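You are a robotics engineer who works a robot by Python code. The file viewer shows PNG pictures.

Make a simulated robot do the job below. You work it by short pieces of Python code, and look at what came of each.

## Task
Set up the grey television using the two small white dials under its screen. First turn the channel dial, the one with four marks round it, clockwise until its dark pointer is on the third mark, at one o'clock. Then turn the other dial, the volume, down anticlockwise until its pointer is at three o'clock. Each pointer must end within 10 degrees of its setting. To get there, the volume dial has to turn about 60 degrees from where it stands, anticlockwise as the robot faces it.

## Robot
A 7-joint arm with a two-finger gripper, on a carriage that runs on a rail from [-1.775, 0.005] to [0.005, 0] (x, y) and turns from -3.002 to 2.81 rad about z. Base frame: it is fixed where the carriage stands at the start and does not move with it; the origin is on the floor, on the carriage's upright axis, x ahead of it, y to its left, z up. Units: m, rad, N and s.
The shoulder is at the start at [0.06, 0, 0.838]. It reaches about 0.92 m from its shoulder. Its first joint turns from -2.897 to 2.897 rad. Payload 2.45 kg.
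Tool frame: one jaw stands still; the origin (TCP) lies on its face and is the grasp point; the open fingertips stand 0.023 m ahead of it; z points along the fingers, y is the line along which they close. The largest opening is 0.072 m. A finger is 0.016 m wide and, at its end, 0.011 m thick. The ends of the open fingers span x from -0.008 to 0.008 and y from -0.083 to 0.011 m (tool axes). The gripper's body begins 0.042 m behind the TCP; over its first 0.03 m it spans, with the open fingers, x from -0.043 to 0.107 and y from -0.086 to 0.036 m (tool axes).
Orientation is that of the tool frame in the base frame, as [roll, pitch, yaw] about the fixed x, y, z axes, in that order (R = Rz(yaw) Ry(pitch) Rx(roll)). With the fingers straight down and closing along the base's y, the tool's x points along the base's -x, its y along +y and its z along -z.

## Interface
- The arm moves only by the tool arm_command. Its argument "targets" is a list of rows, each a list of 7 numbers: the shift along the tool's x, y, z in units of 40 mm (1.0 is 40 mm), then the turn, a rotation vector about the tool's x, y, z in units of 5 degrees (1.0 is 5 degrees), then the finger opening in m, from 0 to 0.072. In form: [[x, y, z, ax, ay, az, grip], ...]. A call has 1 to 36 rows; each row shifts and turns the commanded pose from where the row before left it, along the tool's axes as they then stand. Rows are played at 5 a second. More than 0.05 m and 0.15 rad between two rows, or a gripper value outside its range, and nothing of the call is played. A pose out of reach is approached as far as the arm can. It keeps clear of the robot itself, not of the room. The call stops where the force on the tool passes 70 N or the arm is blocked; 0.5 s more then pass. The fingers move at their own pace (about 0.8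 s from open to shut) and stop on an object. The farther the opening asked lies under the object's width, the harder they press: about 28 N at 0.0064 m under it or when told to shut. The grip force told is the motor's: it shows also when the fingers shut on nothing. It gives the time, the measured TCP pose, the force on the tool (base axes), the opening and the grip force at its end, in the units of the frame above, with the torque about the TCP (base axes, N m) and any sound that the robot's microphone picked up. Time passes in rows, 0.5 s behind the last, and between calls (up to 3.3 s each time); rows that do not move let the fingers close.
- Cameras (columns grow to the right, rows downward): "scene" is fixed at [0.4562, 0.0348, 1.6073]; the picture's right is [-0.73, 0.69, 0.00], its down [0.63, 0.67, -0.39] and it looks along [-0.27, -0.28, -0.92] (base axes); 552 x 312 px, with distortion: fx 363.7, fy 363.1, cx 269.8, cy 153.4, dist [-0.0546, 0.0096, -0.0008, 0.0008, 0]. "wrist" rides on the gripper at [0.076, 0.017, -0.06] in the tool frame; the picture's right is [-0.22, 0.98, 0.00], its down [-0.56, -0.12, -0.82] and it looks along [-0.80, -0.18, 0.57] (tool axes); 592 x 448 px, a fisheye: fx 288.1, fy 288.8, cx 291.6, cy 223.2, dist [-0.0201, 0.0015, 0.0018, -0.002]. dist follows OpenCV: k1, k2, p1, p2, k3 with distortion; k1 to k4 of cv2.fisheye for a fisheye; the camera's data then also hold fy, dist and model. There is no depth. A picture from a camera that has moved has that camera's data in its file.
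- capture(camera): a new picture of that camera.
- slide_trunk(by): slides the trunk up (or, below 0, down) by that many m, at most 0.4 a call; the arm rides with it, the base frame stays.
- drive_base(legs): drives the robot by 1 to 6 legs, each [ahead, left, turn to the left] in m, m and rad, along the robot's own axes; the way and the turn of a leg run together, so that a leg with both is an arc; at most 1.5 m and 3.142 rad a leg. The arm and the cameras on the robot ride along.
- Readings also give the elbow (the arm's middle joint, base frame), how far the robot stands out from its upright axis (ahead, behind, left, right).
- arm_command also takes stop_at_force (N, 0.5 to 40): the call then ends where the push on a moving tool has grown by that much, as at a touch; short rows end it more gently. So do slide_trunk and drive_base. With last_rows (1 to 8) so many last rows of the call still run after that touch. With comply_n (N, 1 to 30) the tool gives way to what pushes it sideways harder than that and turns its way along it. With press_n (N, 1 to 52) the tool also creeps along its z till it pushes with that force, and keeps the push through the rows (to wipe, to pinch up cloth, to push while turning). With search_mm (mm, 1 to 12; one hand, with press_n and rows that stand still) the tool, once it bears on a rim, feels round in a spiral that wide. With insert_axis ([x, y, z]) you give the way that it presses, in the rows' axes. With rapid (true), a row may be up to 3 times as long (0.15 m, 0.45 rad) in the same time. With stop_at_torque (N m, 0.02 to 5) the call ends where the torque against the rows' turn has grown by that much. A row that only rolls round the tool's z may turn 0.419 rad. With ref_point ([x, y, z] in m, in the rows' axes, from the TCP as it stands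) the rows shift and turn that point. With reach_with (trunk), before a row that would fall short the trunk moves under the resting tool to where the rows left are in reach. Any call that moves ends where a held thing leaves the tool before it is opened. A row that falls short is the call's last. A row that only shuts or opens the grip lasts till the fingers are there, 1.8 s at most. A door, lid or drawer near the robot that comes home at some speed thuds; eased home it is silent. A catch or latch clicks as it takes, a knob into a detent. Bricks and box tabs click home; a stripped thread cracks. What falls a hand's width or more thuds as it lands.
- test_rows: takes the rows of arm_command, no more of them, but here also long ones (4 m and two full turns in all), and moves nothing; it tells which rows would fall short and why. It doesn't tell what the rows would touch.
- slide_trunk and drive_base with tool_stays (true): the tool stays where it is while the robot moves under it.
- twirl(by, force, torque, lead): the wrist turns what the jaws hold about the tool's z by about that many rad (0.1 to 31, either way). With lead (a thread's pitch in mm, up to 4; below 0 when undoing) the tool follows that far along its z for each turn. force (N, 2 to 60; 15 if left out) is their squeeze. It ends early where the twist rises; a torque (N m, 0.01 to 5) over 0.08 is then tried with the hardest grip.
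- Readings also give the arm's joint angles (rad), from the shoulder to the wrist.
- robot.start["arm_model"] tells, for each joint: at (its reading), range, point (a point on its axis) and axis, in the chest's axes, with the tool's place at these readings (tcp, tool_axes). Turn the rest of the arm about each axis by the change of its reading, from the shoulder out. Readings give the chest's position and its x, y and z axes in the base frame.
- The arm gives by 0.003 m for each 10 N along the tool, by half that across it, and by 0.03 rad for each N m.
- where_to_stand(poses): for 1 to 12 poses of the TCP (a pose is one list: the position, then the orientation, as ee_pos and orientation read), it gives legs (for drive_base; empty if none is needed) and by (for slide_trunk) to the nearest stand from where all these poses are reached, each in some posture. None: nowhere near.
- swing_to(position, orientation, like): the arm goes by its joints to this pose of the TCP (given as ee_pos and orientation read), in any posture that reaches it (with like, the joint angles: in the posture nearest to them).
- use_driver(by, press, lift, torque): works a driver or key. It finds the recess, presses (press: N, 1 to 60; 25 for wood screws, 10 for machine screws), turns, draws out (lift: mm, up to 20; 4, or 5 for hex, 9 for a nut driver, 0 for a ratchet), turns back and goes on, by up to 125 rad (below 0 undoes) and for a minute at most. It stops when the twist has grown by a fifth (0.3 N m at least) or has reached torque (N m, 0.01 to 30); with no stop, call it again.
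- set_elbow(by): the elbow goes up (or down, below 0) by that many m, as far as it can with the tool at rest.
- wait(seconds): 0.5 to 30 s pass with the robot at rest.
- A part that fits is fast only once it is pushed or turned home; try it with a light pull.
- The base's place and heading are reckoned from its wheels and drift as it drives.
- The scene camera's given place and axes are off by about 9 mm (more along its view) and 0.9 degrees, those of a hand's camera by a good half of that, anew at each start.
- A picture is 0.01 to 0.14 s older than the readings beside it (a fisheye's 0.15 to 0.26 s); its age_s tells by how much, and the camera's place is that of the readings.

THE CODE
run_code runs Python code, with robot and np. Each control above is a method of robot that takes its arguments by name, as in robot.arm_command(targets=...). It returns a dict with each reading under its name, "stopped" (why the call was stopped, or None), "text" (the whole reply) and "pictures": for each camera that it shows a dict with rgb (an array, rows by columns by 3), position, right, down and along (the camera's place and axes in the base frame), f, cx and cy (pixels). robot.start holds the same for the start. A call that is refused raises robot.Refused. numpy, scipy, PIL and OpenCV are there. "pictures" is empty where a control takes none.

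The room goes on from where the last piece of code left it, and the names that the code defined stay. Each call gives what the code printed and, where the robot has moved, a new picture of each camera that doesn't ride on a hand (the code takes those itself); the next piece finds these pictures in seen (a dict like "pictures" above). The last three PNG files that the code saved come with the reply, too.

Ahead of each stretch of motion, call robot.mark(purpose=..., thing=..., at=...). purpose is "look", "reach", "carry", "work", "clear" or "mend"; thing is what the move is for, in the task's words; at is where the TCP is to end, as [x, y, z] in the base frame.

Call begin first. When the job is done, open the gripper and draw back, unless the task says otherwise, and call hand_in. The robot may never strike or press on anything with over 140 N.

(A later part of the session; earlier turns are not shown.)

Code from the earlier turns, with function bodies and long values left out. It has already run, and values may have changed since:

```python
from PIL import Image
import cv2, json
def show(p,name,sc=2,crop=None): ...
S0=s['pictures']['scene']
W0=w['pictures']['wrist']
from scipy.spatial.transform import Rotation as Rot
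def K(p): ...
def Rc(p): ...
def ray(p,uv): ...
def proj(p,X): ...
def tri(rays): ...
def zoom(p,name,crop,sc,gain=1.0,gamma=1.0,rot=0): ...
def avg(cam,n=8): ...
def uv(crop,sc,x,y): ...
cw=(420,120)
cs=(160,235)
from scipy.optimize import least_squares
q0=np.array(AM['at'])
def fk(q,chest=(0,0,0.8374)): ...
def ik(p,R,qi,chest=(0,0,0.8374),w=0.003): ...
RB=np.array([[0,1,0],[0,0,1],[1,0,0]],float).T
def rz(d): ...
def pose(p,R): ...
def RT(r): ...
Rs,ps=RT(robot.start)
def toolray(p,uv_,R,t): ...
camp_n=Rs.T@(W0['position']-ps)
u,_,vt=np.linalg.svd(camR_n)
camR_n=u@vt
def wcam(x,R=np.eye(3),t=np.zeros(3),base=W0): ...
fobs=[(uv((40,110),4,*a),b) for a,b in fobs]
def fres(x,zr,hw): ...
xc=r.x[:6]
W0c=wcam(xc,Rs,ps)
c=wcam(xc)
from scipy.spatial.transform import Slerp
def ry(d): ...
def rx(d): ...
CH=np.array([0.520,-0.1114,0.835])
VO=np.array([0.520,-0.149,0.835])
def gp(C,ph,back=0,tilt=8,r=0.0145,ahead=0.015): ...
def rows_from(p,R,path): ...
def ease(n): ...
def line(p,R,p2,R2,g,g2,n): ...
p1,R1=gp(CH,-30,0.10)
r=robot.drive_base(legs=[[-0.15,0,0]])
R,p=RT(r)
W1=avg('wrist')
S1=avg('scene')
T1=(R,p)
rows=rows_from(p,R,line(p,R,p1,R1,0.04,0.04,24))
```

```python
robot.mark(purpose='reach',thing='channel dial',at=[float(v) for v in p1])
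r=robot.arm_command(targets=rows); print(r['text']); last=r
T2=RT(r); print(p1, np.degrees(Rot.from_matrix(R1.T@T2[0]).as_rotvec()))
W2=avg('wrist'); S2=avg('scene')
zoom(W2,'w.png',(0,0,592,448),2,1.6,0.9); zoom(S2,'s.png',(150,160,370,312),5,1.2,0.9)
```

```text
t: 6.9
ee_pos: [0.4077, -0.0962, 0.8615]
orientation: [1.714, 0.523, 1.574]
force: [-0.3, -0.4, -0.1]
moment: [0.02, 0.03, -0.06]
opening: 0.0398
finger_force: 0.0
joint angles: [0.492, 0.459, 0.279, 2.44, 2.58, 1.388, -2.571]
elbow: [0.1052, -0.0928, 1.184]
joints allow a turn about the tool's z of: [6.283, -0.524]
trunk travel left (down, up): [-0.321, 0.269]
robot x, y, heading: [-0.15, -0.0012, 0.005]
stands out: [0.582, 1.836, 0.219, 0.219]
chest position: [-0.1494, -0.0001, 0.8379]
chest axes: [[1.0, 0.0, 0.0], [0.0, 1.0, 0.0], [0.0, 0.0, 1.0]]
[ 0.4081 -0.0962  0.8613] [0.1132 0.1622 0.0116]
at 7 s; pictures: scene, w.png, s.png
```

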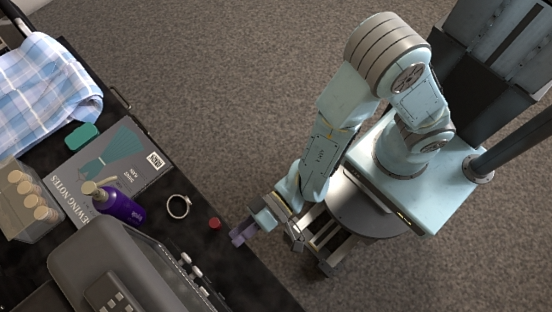

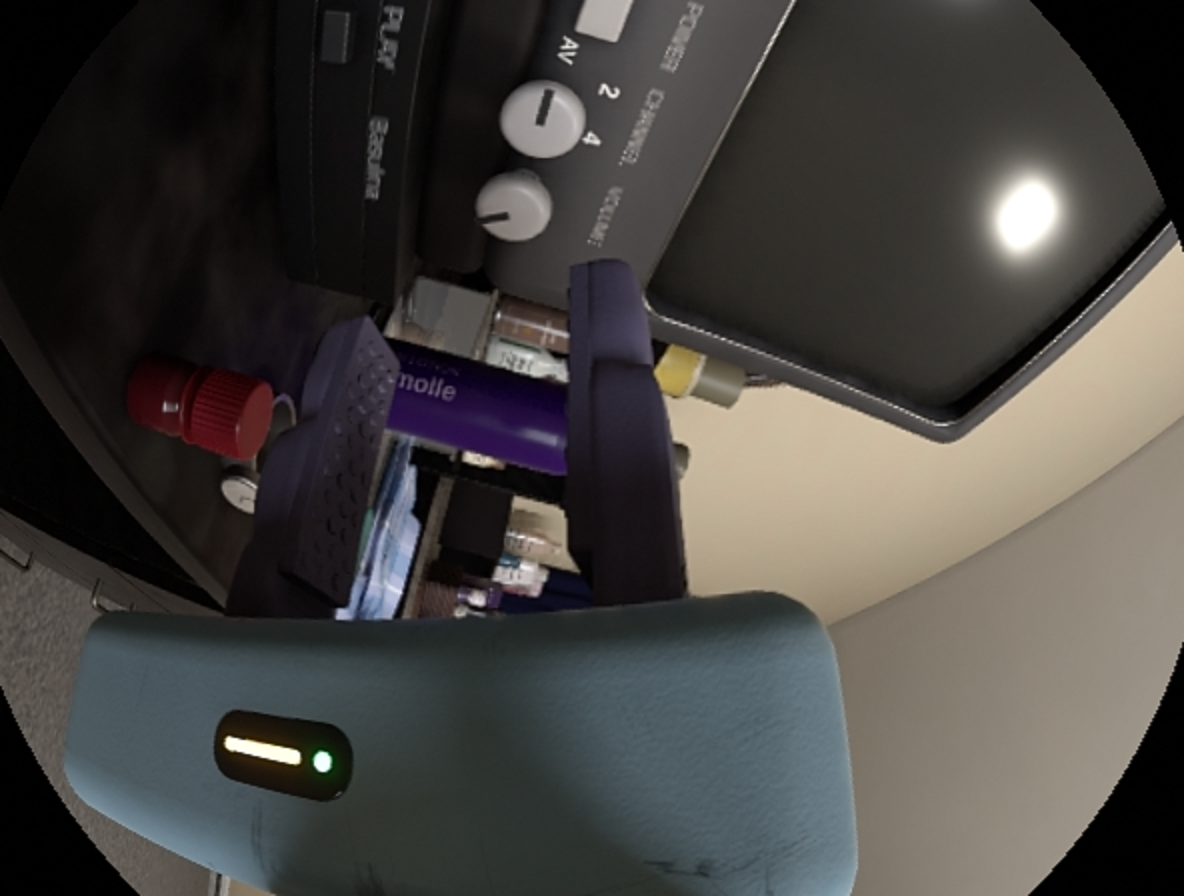

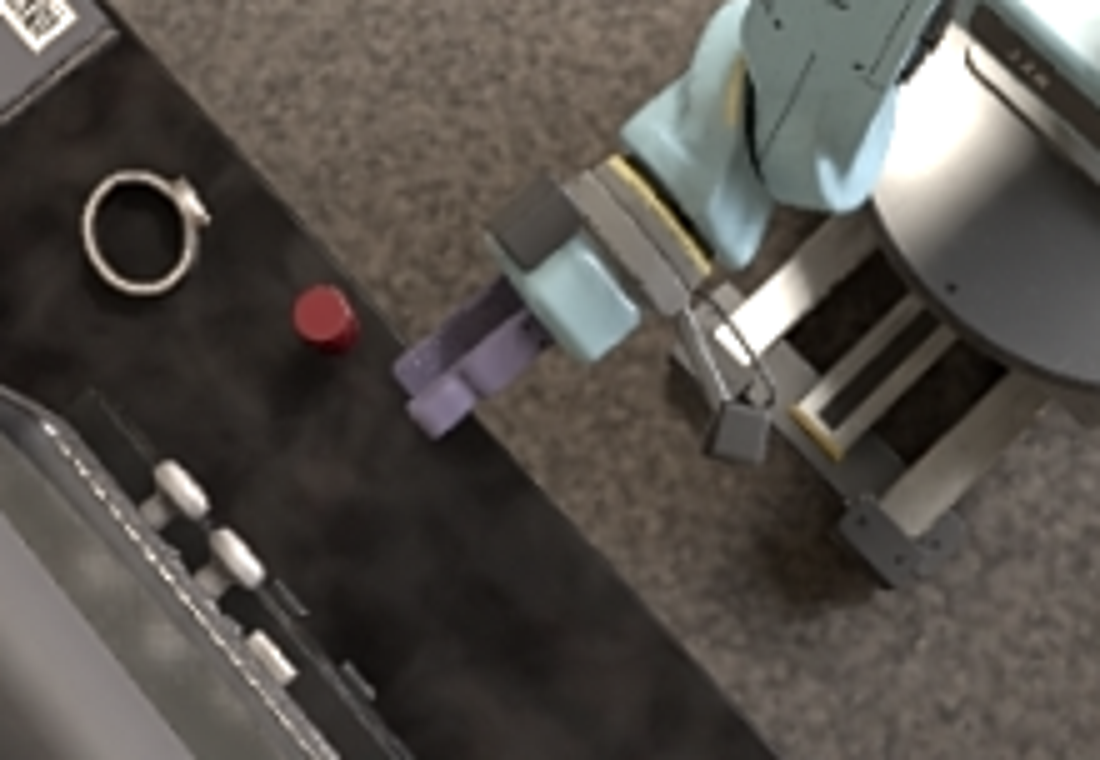

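```python
zoom(W2,'w.png',(220,0,340,130),9,1.3,0.9)
zoom(W1,'w1.png',(420,140,540,250),10,1.8,0.8)
zoom(W2,'w2.png',(50,110,350,320),4.5,2.5,0.8)
```

```text
at 7 s; pictures: w.png, w1.png, w2.png
```

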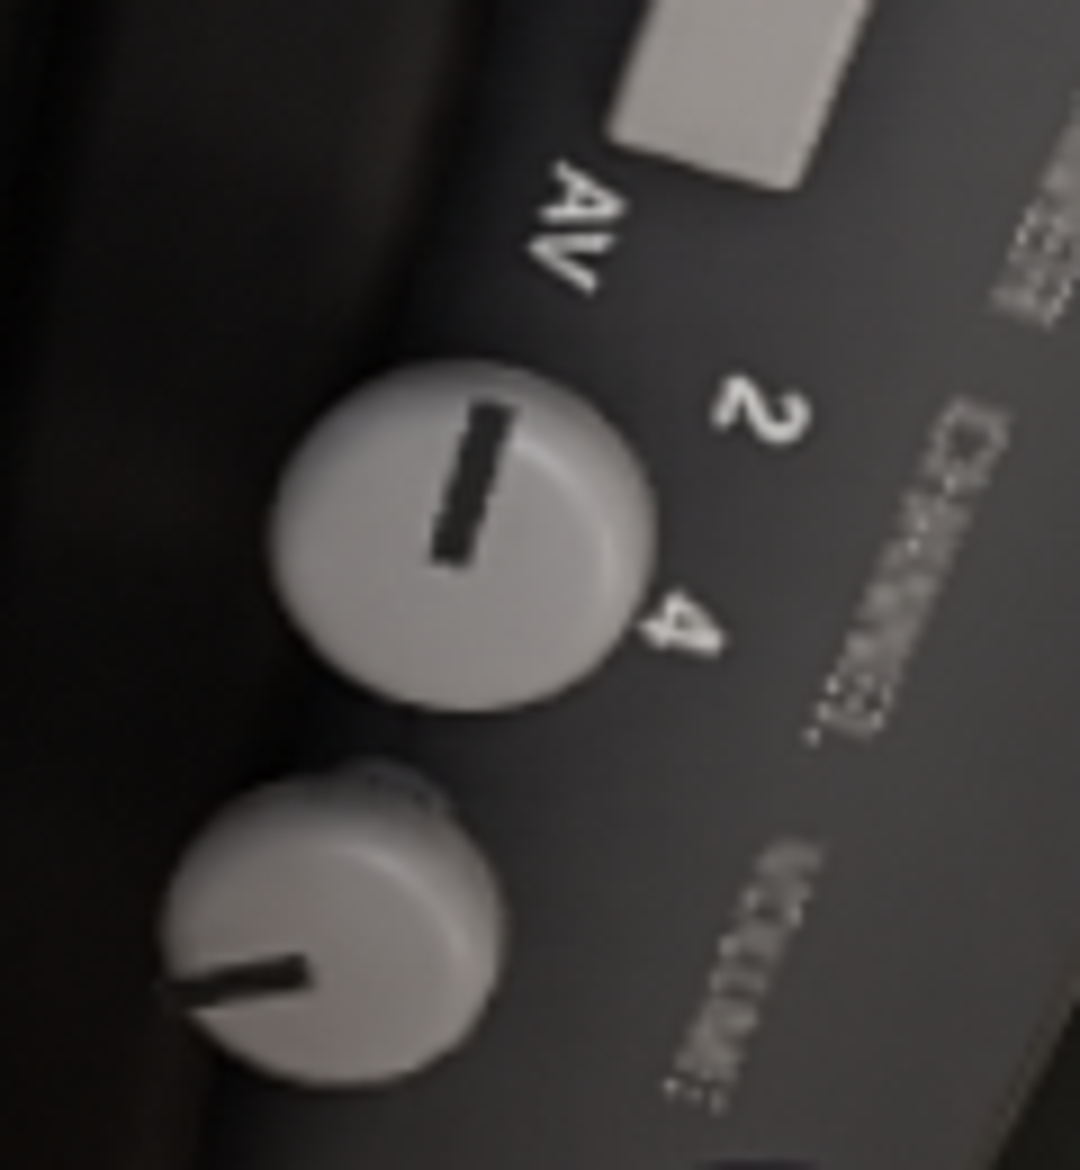

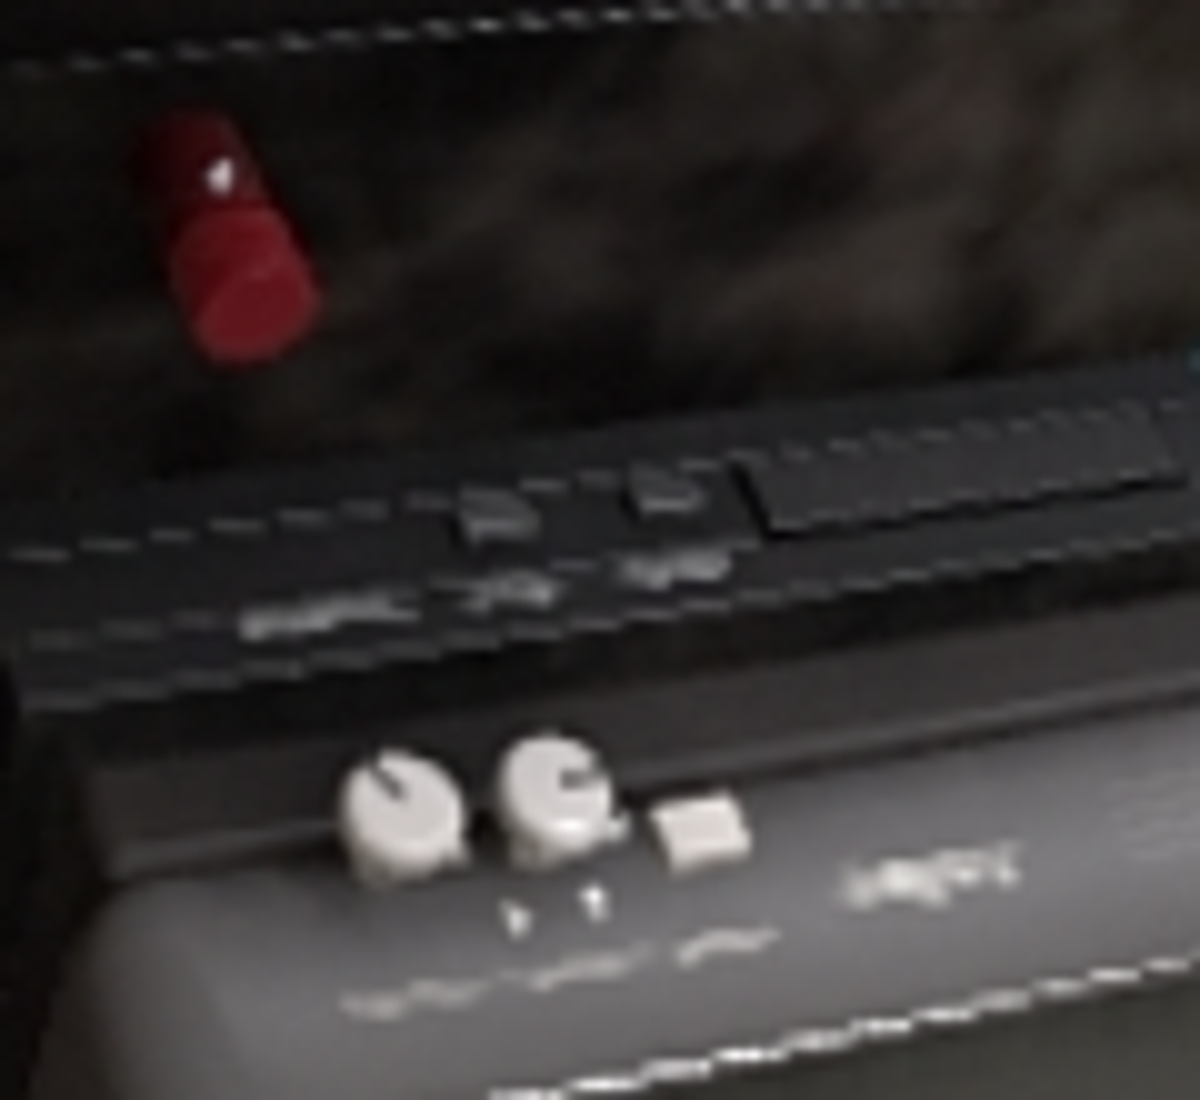

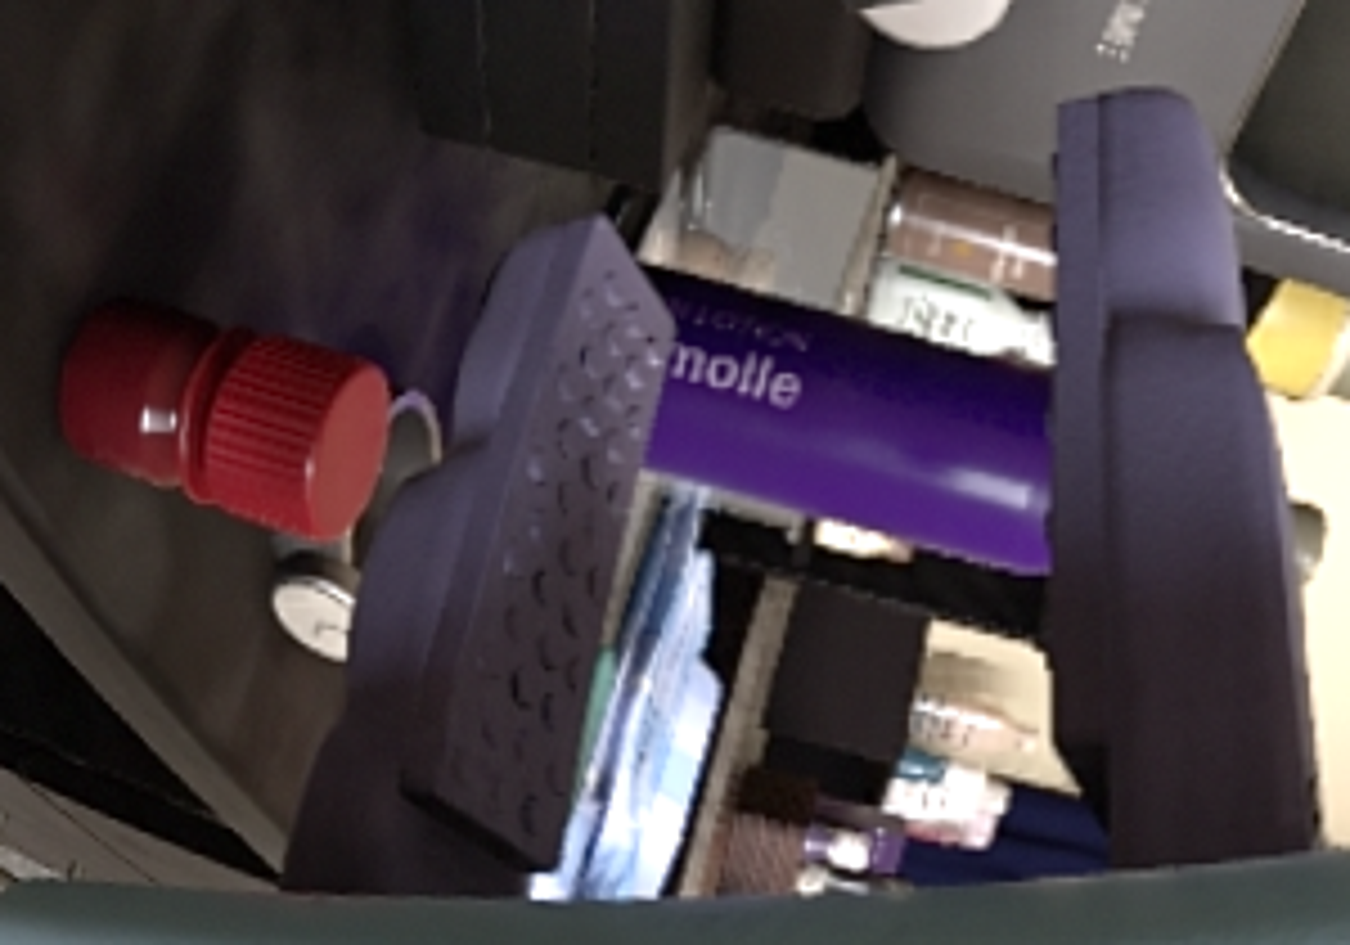

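```python
T0=(Rs,ps); TT={'W0':T0,'W1':T1,'W2':T2}
a0=lambda x,y:uv(cw,8,x,y); a1=lambda x,y:uv((420,140),10,x,y); a2=lambda x,y:uv((220,0),9,x,y); b2=lambda x,y:uv((50,110),4.5,x,y); f2=lambda x,y:uv((0,0),2,x,y); s0=lambda x,y:uv(cs,12,x,y)
obs={
'ch':{'W0':a0(612,397),'W1':a1(556,793),'W2':a2(462,535),'S':s0(450,440)},
'vol':{'W0':a0(470,408),'W1':a1(402,812),'W2':a2(332,930),'S':s0(315,275)},
'chf':{'W0':a0(617,379),'W1':a1(560,781),'W2':a2(448,567)},
'volf':{'W0':a0(474,390),'W1':a1(404,798),'W2':a2(312,971)},
'm2':{'W0':a0(656,506),'W1':a1(595,902),'W2':a2(760,412)},
'm4':{'W0':a0(586,516),'W1':a1(516,917),'W2':a2(685,625)},
'btl':{'W0':a0(702,419),'W1':a1(652,803),'W2':a2(608,137)},
'red':{'W0':uv((360,60),9,880,415),'W1':a1(255,315),'W2':b2(350,452),'S':uv((150,180),12,772,510)},
'vb1':{'W0':a0(528,168),'W1':a1(497,513),'W2':f2(335,39),'S':s0(580,535)},
'watch':{'W0':uv((360,60),9,342,392),'W1':f2(792,336),'W2':f2(243,494)},
'ring':{'W0':uv((360,60),9,313,540),'W1':f2(786,360),'S':uv((150,180),12,333,318)},
}
fo=[(a,(np.sign(b[0]),b[1],b[2])) for a,b in fobs]+[(b2(600,213),(1,-.0398,0)),(b2(678,317),(-1,-.0398,0)),(b2(402,783),(1,-.0398,1)),(b2(550,868),(-1,-.0398,1))]
sf=[(uv((130,0),12,745,578),'W0',(-.007,.011,.023)),(uv((130,0),12,815,525),'W0',(.007,.011,.023)),(uv((150,160),5,408,404),'W2',(-.007,.010,.023)),(uv((150,160),5,436,438),'W2',(.007,.010,.023))]
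def scam(x):
    p=dict(S0); p['position']=S0['position']+x[:3]; p['right'],p['down'],p['along']=(Rot.from_rotvec(x[3:6]).as_matrix()@Rc(S0)).T; return p
def BA(verbose=True):
    names=list(obs)
    X0=[tri([ray(S0 if v=='S' else wcam(xc,*TT[v]),a) for v,a in obs[n].items()])[0] for n in names]
    def f(x):
        res=[]; cams={v:wcam(x[:6],TT[v][0],TT[v][1]+(x[15:18] if v=='W0' else 0)) for v in TT}; cams['S']=scam(x[6:12]); c=wcam(x[:6])
        for i,n in enumerate(names):
            for v,a in obs[n].items(): res+=list((proj(cams[v],x[18+3*i:21+3*i])[0]-a)/0.6)
        for a,b in fo: res+=list((proj(c,[b[0]*x[13],b[1],x[12] if b[2] else x[14]])[0]-a)/1.2)
        for a,v,b in sf: res+=list((proj(cams['S'],TT[v][0]@b+TT[v][1])[0]-a)/1.0)
        return np.r_[res,x[:3]/0.006,x[3:6]/0.009,x[6:9]/0.009,x[9:12]/0.016,(x[13]-0.008)/0.0004,(x[14]-0.023)/0.0005,x[15:18]/[0.002,0.001,0.0005]]
    r=least_squares(f,np.r_[xc,[0]*6,-0.03,0.008,0.023,0,0,0,np.ravel(X0)],loss='soft_l1')
    sd=np.sqrt(np.diag(np.linalg.inv(r.jac.T@r.jac)))
    P={n:r.x[18+3*i:21+3*i] for i,n in enumerate(names)}
    if verbose:
        print(r.x[:18]); print(sd[:18]); print(r.fun.round(1))
        for i,n in enumerate(names): print(n,P[n],sd[18+3*i:21+3*i])
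    return r.x,P
xb,P=BA()
def rect(p,cam,x,name,yr=(-0.04,-0.21),zr=(0.90,0.74),res=0.00016,gain=1.5,yaw=0):
    ys=np.arange(yr[0],yr[1],-res); zs=np.arange(zr[0],zr[1],-res); Y,Z=np.meshgrid(ys,zs)
    u=proj(cam,np.stack([x-(Y.ravel()+0.13)*yaw,Y.ravel(),Z.ravel()],1)).astype(np.float32)
    im=cv2.remap(p['rgb'].astype(np.float32),u[:,0].reshape(Y.shape),u[:,1].reshape(Y.shape),cv2.INTER_CUBIC)
    if name: Image.fromarray(np.clip(im*gain,0,255).astype(np.uint8)).save(name)
    return im
rect(W2,wcam(xb,*T2),P['chf'][0],'r.png');
```

```text
[-0.0116 -0.0013 -0.0001 -0.0071 -0.0046  0.0109 -0.0007  0.0072  0.0011 -0.0074 -0.002   0.0031 -0.03    0.0075  0.0228 -0.0009  0.0004  0.    ]
[0.0006 0.0005 0.0011 0.0031 0.0026 0.0025 0.0062 0.0069 0.0035 0.009  0.0073 0.0055 0.0008 0.0003 0.0005 0.0007 0.0007 0.0005]
[ 0.2 -0.1 -0.4  0.2  0.  -0.1  0.1 -0.3  0.2 -0.1 -0.2  0.3 -0.1  0.   0.   0.   0.3  0.2 -0.1 -0.1 -0.1  0.   0.  -0.1 -0.1  0.1  0.  -0.  -0.  -0.1 -0.2
 -0.1  0.1 -0.  -0.1 -0.   0.  -0.1  0.1 -0.   0.1  0.1  0.3  0.3 -0.2  0.1  0.2  0.4  0.1 -0.1 -0.2  0.2 -0.5  0.6 -0.2 -0.5 -0.2  0.6  0.  -0.3 -0.1 -1.
 -0.3  0.1  0.3 -0.2  0.1 -0.   0.  -0.1  0.1 -0.  -0.2 -0.1 -0.7 -0.5 -1.3 -0.3 -1.2 -1.2 -0.7  0.6  1.5  0.1 -0.8 -0.7  0.7 -1.1  0.1  0.7  6.3  1.   2.3
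  0.6  0.  -0.3 -0.1  0.1  1.6  2.   0.3  0.2 -1.9 -0.2 -0.  -0.8 -0.5  1.2 -0.1  0.8  0.1 -0.5 -0.1  0.2 -1.3 -0.4 -0.5  0.4  0. ]
ch [ 0.5225 -0.1111  0.8373] [0.0013 0.001  0.0005]
vol [ 0.5227 -0.1486  0.836 ] [0.0012 0.001  0.0005]
chf [ 0.5174 -0.1114  0.8374] [0.0014 0.001  0.0005]
volf [ 0.5175 -0.1492  0.8357] [0.0013 0.0011 0.0005]
m2 [ 0.5397 -0.1018  0.8545] [0.0015 0.001  0.0006]
m4 [ 0.5398 -0.1217  0.8548] [0.0014 0.001  0.0006]
btl [ 0.5325 -0.0817  0.8379] [0.0016 0.001  0.0006]
red [ 0.4313 -0.1814  0.7775] [0.001  0.0011 0.0007]
vb1 [ 0.5215 -0.0969  0.7645] [0.0016 0.001  0.0009]
watch [ 0.4403 -0.2743  0.7445] [0.001  0.0012 0.0009]
ring [ 0.4696 -0.2808  0.7488] [0.0018 0.0012 0.002 ]
at 7 s; pictures: r.png
```

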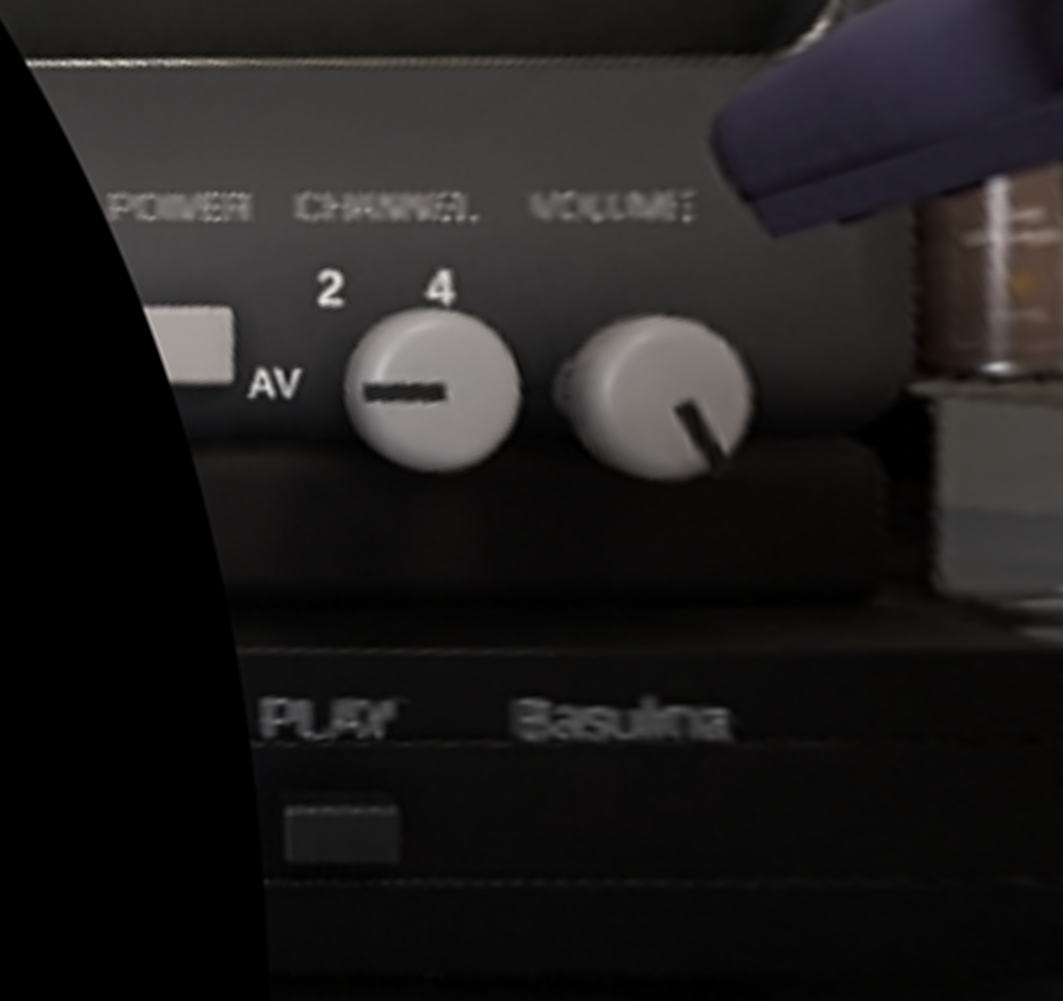

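```python
CH=np.array([0.5225,-0.1113,0.8373]); VO=np.array([0.5227,-0.1489,0.8359])
R,p=RT(last)
p2,R2=gp(CH,-30,0,tilt=0,r=0.018,ahead=0.0145)
rows=rows_from(p,R,line(p,R,p2,R2,0.036,0.036,11))
print(robot.test_rows(targets=rows)['text'])
robot.mark(purpose='reach',thing='channel dial',at=[float(v) for v in p2])
r=robot.arm_command(targets=rows); print(r['text']); last=r
T3=RT(r); print(p2, np.degrees(Rot.from_matrix(R2.T@T3[0]).as_rotvec()))
W3=avg('wrist'); S3=avg('scene')
c=wcam(xb,*T3)
for n in P: print(n,(proj(c,P[n])[0]+0.5-[180,40])*5)
zoom(W3,'w.png',(0,0,592,448),2,1.6,0.9); zoom(W3,'w2.png',(180,40,380,260),5,1.6,0.9); zoom(S3,'s.png',(150,200,280,312),8,1.2,0.9)
```

```text
every row is in reach
t: 9.5
ee_pos: [0.5071, -0.1022, 0.8527]
orientation: [1.571, 0.527, 1.565]
force: [0.2, -0.4, -0.1]
moment: [0.0, 0.01, 0.01]
opening: 0.036
finger_force: 0.0
joint angles: [0.459, 0.66, 0.283, 2.124, 2.506, 1.377, -2.566]
elbow: [0.1637, -0.1165, 1.1341]
joints allow a turn about the tool's z of: [6.283, -2.618]
trunk travel left (down, up): [-0.321, 0.269]
robot x, y, heading: [-0.15, -0.0012, 0.005]
stands out: [0.681, 1.836, 0.219, 0.219]
chest position: [-0.1494, -0.0001, 0.8379]
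chest axes: [[1.0, 0.0, 0.0], [0.0, 1.0, 0.0], [0.0, 0.0, 1.0]]
[ 0.508  -0.1023  0.8529] [ 0.1782 -0.2873 -0.1948]
ch [304.7026 653.9143]
vol [228.5643 930.8415]
chf [296.6163 709.535 ]
volf [218.1889 982.0222]
m2 [570.3776 460.3236]
m4 [505.4286 635.0281]
btl [414.7672 235.3802]
red [-455.2321 1822.1879]
vb1 [-618.6038  388.1691]
watch [-428.0911 1705.5975]
ring [-369.6679 1547.4637]
at 10 s; pictures: scene, w.png, w2.png, s.png
```

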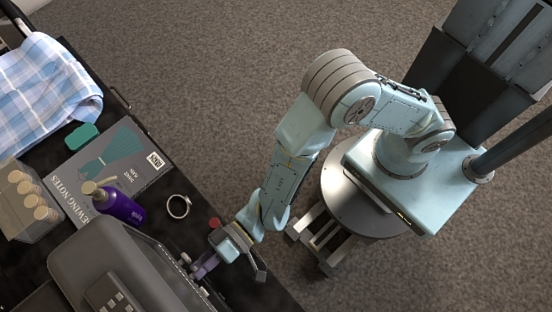

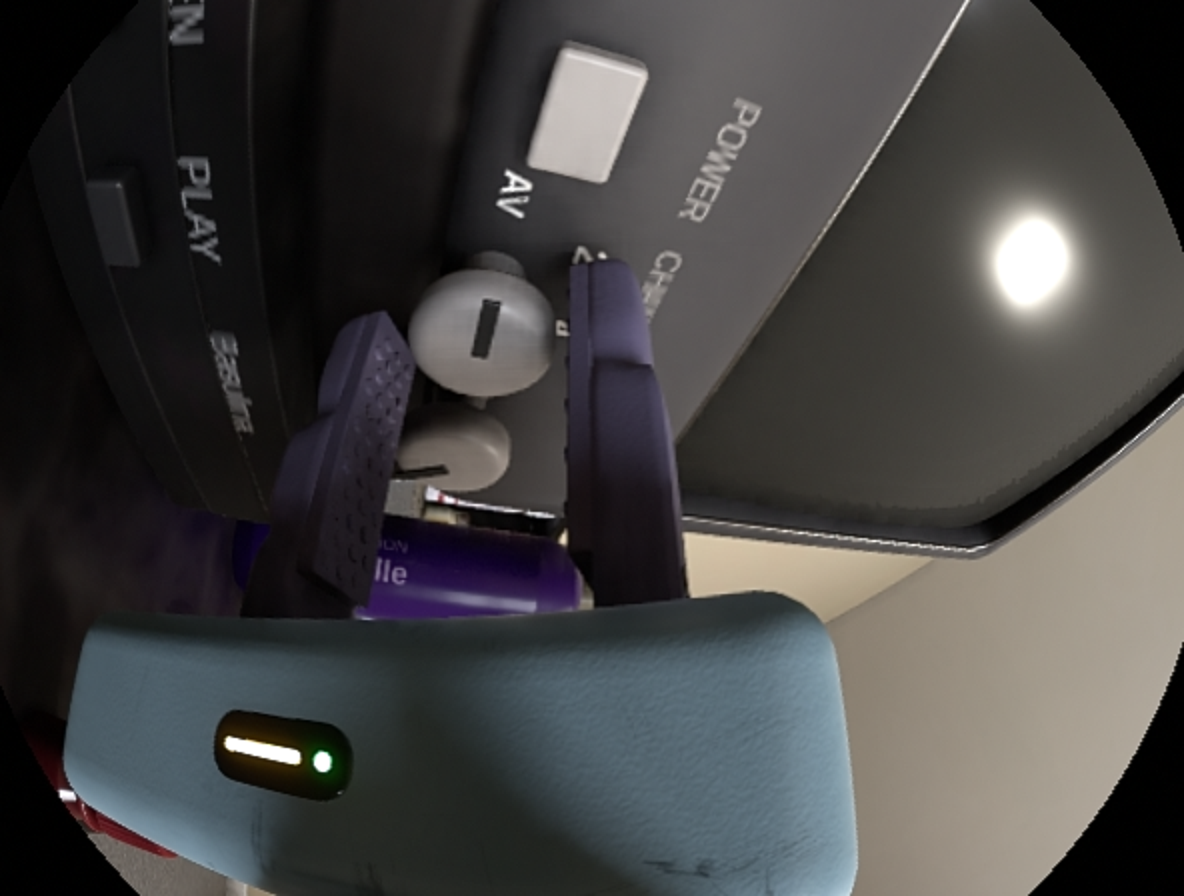

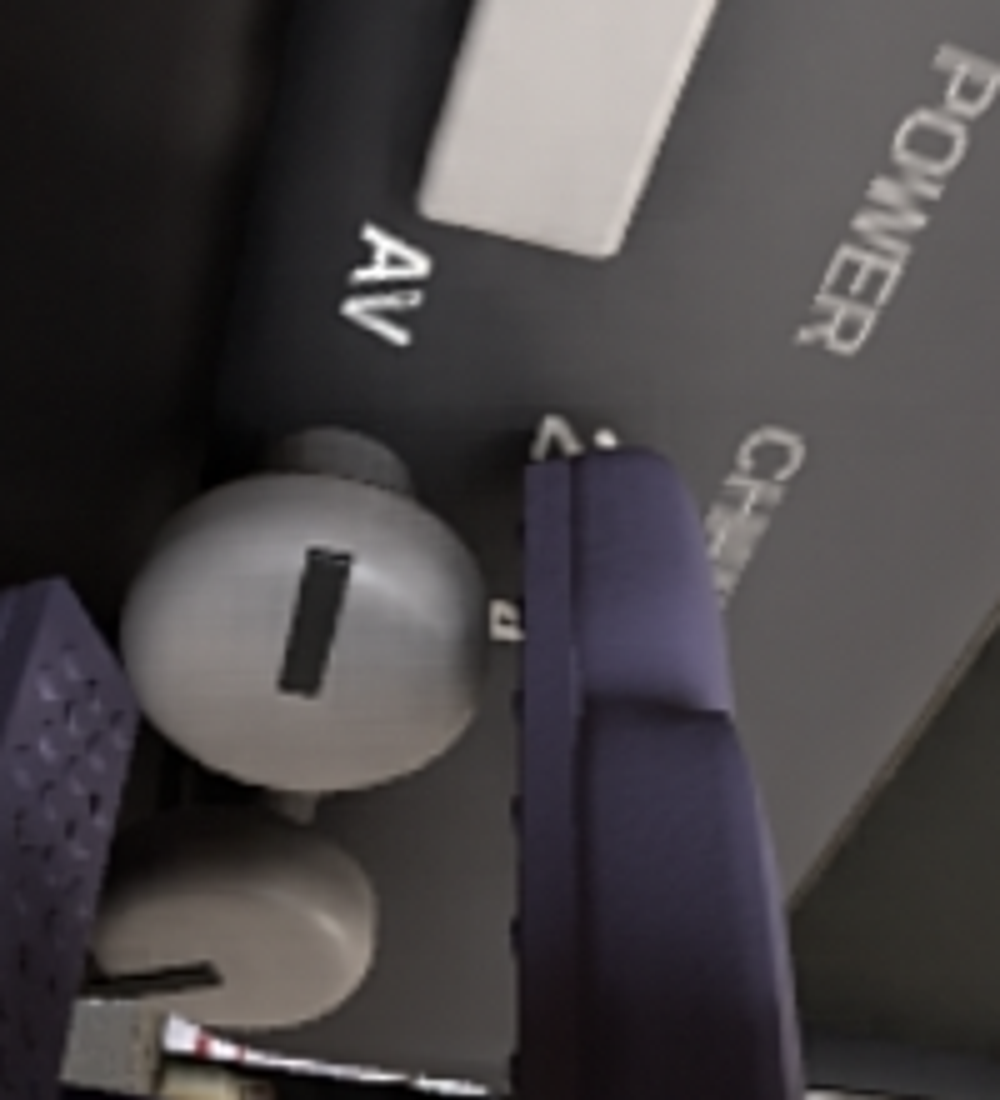

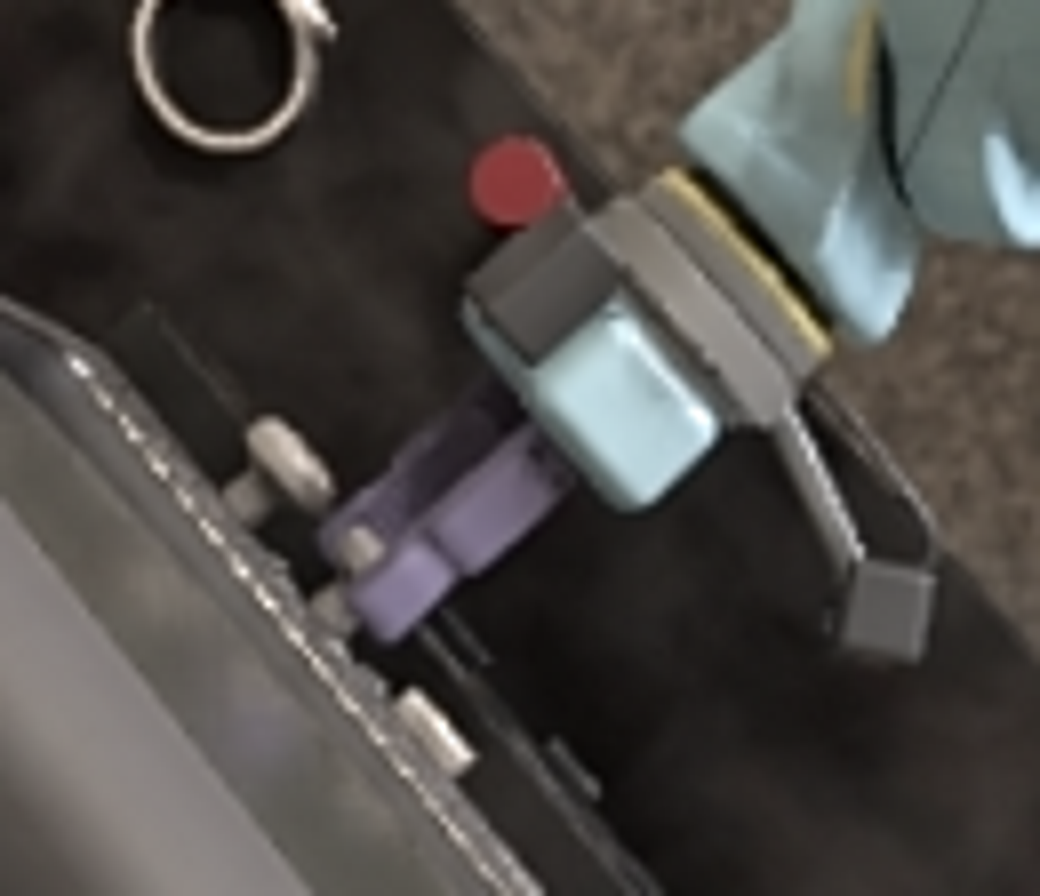

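```python
a3=lambda x,y:uv((180,40),5,x,y)
TT['W3']=T3
obs['ch']['W3']=a3(305,633); obs['chf']['W3']=a3(297,694); obs['volf']['W3']=a3(218,971); obs['btl']['W3']=a3(416,214); obs['vol']['W3']=a3(230,918)
obs['av']={'W2':a2(532,245),'W3':a3(343,303)}
obs['btr']={'W2':a2(796,193),'W3':a3(616,262)}
xb,P=BA()
R,p=T3
for n in ('ch','chf','vol','m2','red'): print(n,R.T@(P[n]-p))
c=wcam(xb,*T3)
d1=ray(c,a3(121,630))[1]; d2=ray(c,a3(490,632))[1]
print('diam',2*np.linalg.norm(P['ch']-c['position'])*np.sin(np.arccos(d1@d2)/2))
```

```text
[-0.0116 -0.001  -0.0017 -0.0097 -0.0006  0.0139  0.0007  0.006   0.0026 -0.005  -0.001   0.0015 -0.0311  0.0074  0.0223 -0.0009 -0.0002 -0.    ]
[0.0007 0.0006 0.001  0.0019 0.002  0.002  0.0061 0.0064 0.0034 0.0083 0.0072 0.0054 0.0009 0.0003 0.0009 0.0008 0.0006 0.0005]
[ 0.   0.1 -0.3  0.5 -0.3 -0.9 -0.2  0.   0.2  0.3  0.1 -0.1 -0.2  0.5 -0.1 -0.3 -0.1  0.   0.   0.2  0.1  0.1 -0.1  0.  -0.5 -0.   0.2 -0.  -0.1 -0.3 -0.1
  0.2 -0.3 -0.1  0.2  0.   0.1  0.   0.   0.2 -0.1  0.  -0.   0.1  0.2  0.2 -0.1  0.   0.1  0.5  0.5  0.8 -0.4 -0.7  0.   0.3  0.  -0.1  0.1 -0.4  0.1  0.
 -0.2  0.2 -0.3 -0.6 -0.2  0.5  0.1 -0.3 -0.  -0.8 -0.3  0.1  0.4 -0.2  0.  -0.  -0.  -0.1  0.1 -0.  -0.1 -0.   0.1 -0.  -0.1  0.   0.2 -0.1 -0.1  0.1 -1.3
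 -0.7 -1.9 -0.7 -0.6 -1.  -0.3  0.4  2.   0.4 -0.6 -0.5  1.  -1.1  0.2  0.4  6.5  1.1  2.2  0.6  0.  -0.3 -0.1  0.1  1.6  1.7  0.3 -0.1 -1.9 -0.2 -0.3 -1.1
 -0.1  1.5  0.1  0.7  0.3 -0.3 -0.1  0.1 -1.5 -1.5 -0.5 -0.2 -0.1]
ch [ 0.5235 -0.1108  0.8372] [0.0013 0.001  0.0004]
vol [ 0.5233 -0.1485  0.8359] [0.0012 0.0011 0.0004]
chf [ 0.5179 -0.1113  0.8374] [0.0013 0.0011 0.0004]
volf [ 0.5179 -0.1491  0.8356] [0.0012 0.0011 0.0004]
m2 [ 0.5403 -0.1015  0.8548] [0.0015 0.0011 0.0005]
m4 [ 0.5404 -0.1215  0.855 ] [0.0015 0.0011 0.0005]
btl [ 0.534  -0.0811  0.8379] [0.0016 0.001  0.0004]
red [ 0.4308 -0.181   0.7773] [0.0011 0.001  0.0006]
vb1 [ 0.522  -0.0963  0.764 ] [0.0016 0.001  0.0008]
watch [ 0.4401 -0.2739  0.7439] [0.0011 0.0011 0.0008]
ring [ 0.4696 -0.2805  0.748 ] [0.0018 0.0012 0.002 ]
av [ 0.5423 -0.0941  0.8348] [0.0025 0.0014 0.0004]
btr [ 0.535  -0.0816  0.8517] [0.0021 0.0012 0.0005]
ch [ 0.0004 -0.0177  0.0165]
chf [-0.0001 -0.0178  0.0108]
vol [-0.0315 -0.0377  0.0165]
m2 [-0.0003  0.0022  0.0332]
red [-0.0306 -0.105  -0.0758]
diam 0.026917899315733563
at 10 s; pictures: none, as the robot has not moved
```

```python
CH=np.array([0.5233,-0.1111,0.8373]); VO=np.array([0.5233,-0.1488,0.8358])
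R,p=T3
d=np.array([0,-0.0046,0.002])
robot.mark(purpose='reach',thing='channel dial',at=[float(v) for v in p+R@d])
r=robot.arm_command(targets=[[*(d*0.6/0.04),0,0,0,0.032],[*(d*0.4/0.04),0,0,0,0.028],[0,0,0,0,0,0,0.021]]); print(r['text']); last=r
T4=RT(r); print(T4[0].T@(CH-T4[1]), T4[0].T@np.array(r['force']))
W4=avg('wrist',4); zoom(W4,'w2.png',(180,40,380,260),5,1.6,0.9)
```

```text
t: 10.7
ee_pos: [0.5091, -0.1038, 0.8492]
orientation: [1.569, 0.526, 1.565]
force: [0.2, 0.2, 1.8]
moment: [-0.02, -0.12, 0.14]
opening: 0.0264
finger_force: 22.4
joint angles: [0.461, 0.67, 0.279, 2.117, 2.496, 1.382, -2.566]
elbow: [0.1666, -0.1173, 1.1329]
joints allow a turn about the tool's z of: [6.283, -2.443]
trunk travel left (down, up): [-0.321, 0.269]
robot x, y, heading: [-0.15, -0.0012, 0.005]
stands out: [0.683, 1.836, 0.219, 0.219]
chest position: [-0.1495, 0.0, 0.8379]
chest axes: [[1.0, 0.0, 0.0001], [0.0, 1.0, -0.0001], [-0.0001, 0.0001, 1.0]]
[-0.0003 -0.0139  0.0142] [-0.7298  1.6573  0.2018]
at 11 s; pictures: scene, w2.png
```

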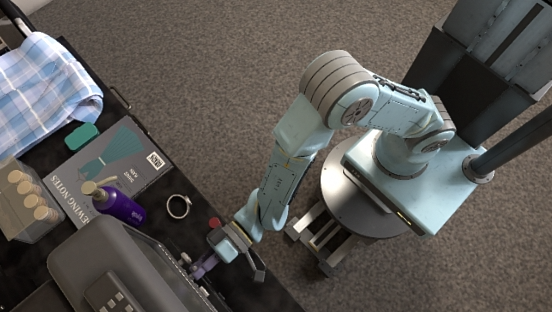

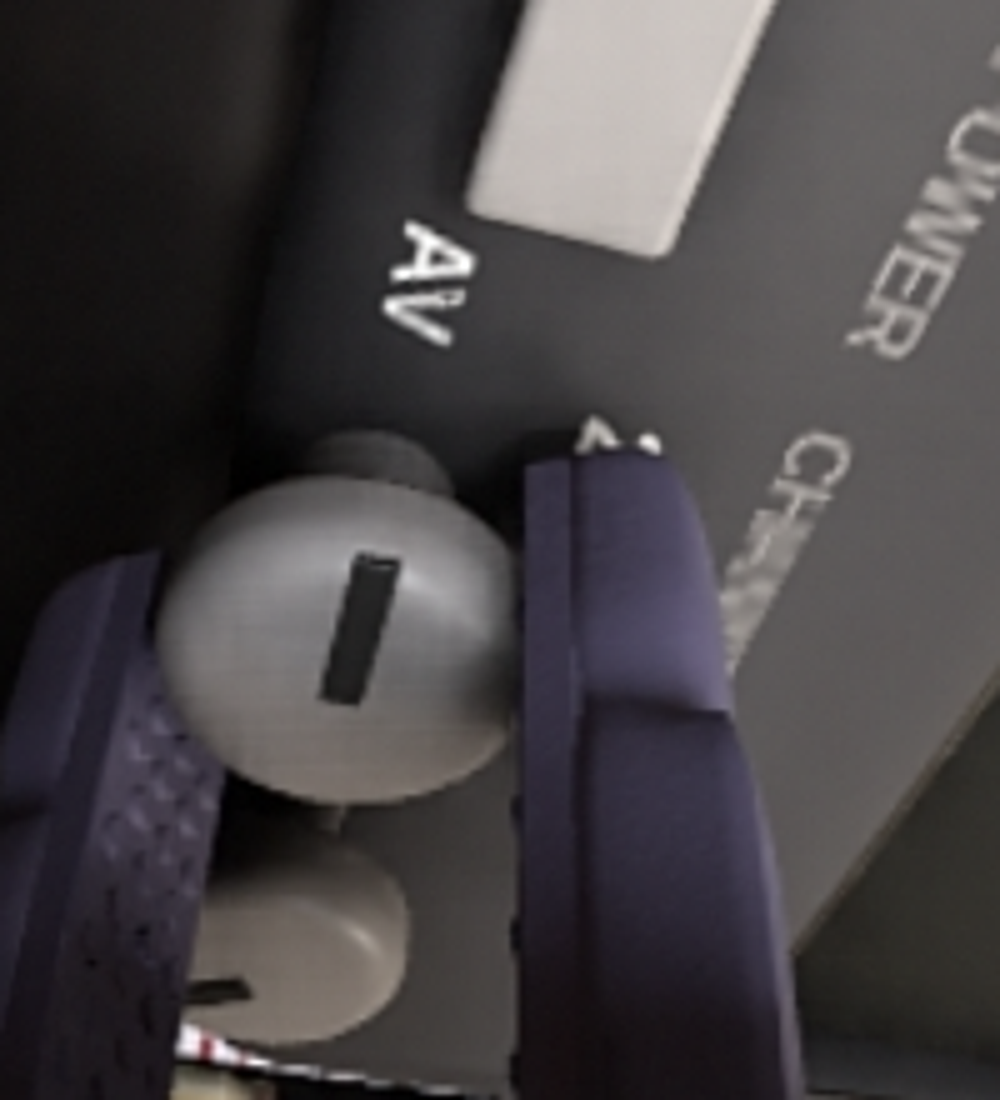

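```python
ref=np.array([0,-0.0132,0.0142])
def steps(n): return np.diff(np.r_[0,ease(n)])
R,p=T4
robot.mark(purpose='work',thing='channel dial',at=[float(v) for v in p+R@ref-R@rz(60)@ref])
r=robot.arm_command(targets=[[0,0,0,0,0,float(12*s),0.021] for s in steps(9)],ref_point=ref.tolist(),stop_at_torque=0.6); print(r['text']); last=r
T5=RT(r); print(T5[0].T@(CH-T5[1]), T5[0].T@np.array(r['force']))
W5=avg('wrist',4); zoom(W5,'w.png',(0,0,592,448),2,1.6,0.9); rect(W5,wcam(xb,*T5),0.5179,'r.png');
```

```text
Traceback (most recent call last):
  File "code15", line 6, in <module>
    r=robot.arm_command(targets=[[0,0,0,0,0,float(12*s),0.021] for s in steps(9)],ref_point=ref.tolist(),stop_at_torque=0.6); print(r['text']); last=r
Refused: row 4 steps farther than a row can; nothing moved
at 11 s; pictures: scene
```

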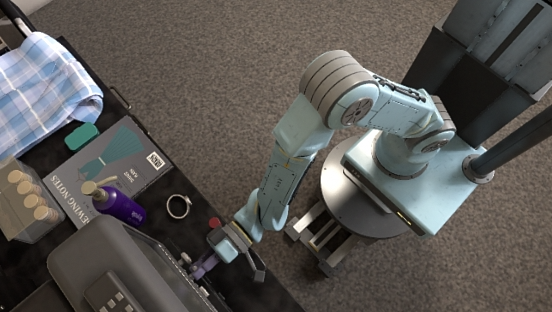

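```python
prof=np.array([4,7,8,8,8,8,8,6,3])/60
robot.mark(purpose='work',thing='channel dial',at=[float(v) for v in p+R@ref-R@rz(60)@ref])
r=robot.arm_command(targets=[[0,0,0,0,0,float(12*s),0.021] for s in prof],ref_point=ref.tolist(),stop_at_torque=0.6); print(r['text']); last=r
T5=RT(r); print(T5[0].T@(CH-T5[1]), T5[0].T@np.array(r['force']))
W5=avg('wrist',4); zoom(W5,'w.png',(0,0,592,448),2,1.6,0.9); rect(W5,wcam(xb,*T5),0.5179,'r.png');
```

```text
t: 12.8
ee_pos: [0.5096, -0.1191, 0.847]
orientation: [1.573, -0.521, 1.568]
force: [-0.3, 2.4, -0.1]
moment: [-0.04, 0.1, -0.01]
opening: 0.0264
finger_force: 22.3
joint angles: [0.712, 0.745, 0.579, 2.105, 2.505, 1.306, -1.682]
elbow: [0.1471, -0.1815, 1.1162]
joints allow a turn about the tool's z of: [5.934, -3.491]
trunk travel left (down, up): [-0.321, 0.269]
robot x, y, heading: [-0.15, -0.0012, 0.005]
stands out: [0.683, 1.836, 0.218, 0.254]
chest position: [-0.1492, -0.0001, 0.8379]
chest axes: [[1.0, 0.0, -0.0003], [0.0, 1.0, 0.0], [0.0003, 0.0, 1.0]]
heard: click
[ 0.0021 -0.0124  0.0137] [ 2.0311 -1.2816 -0.3039]
at 13 s; pictures: scene, w.png, r.png
```

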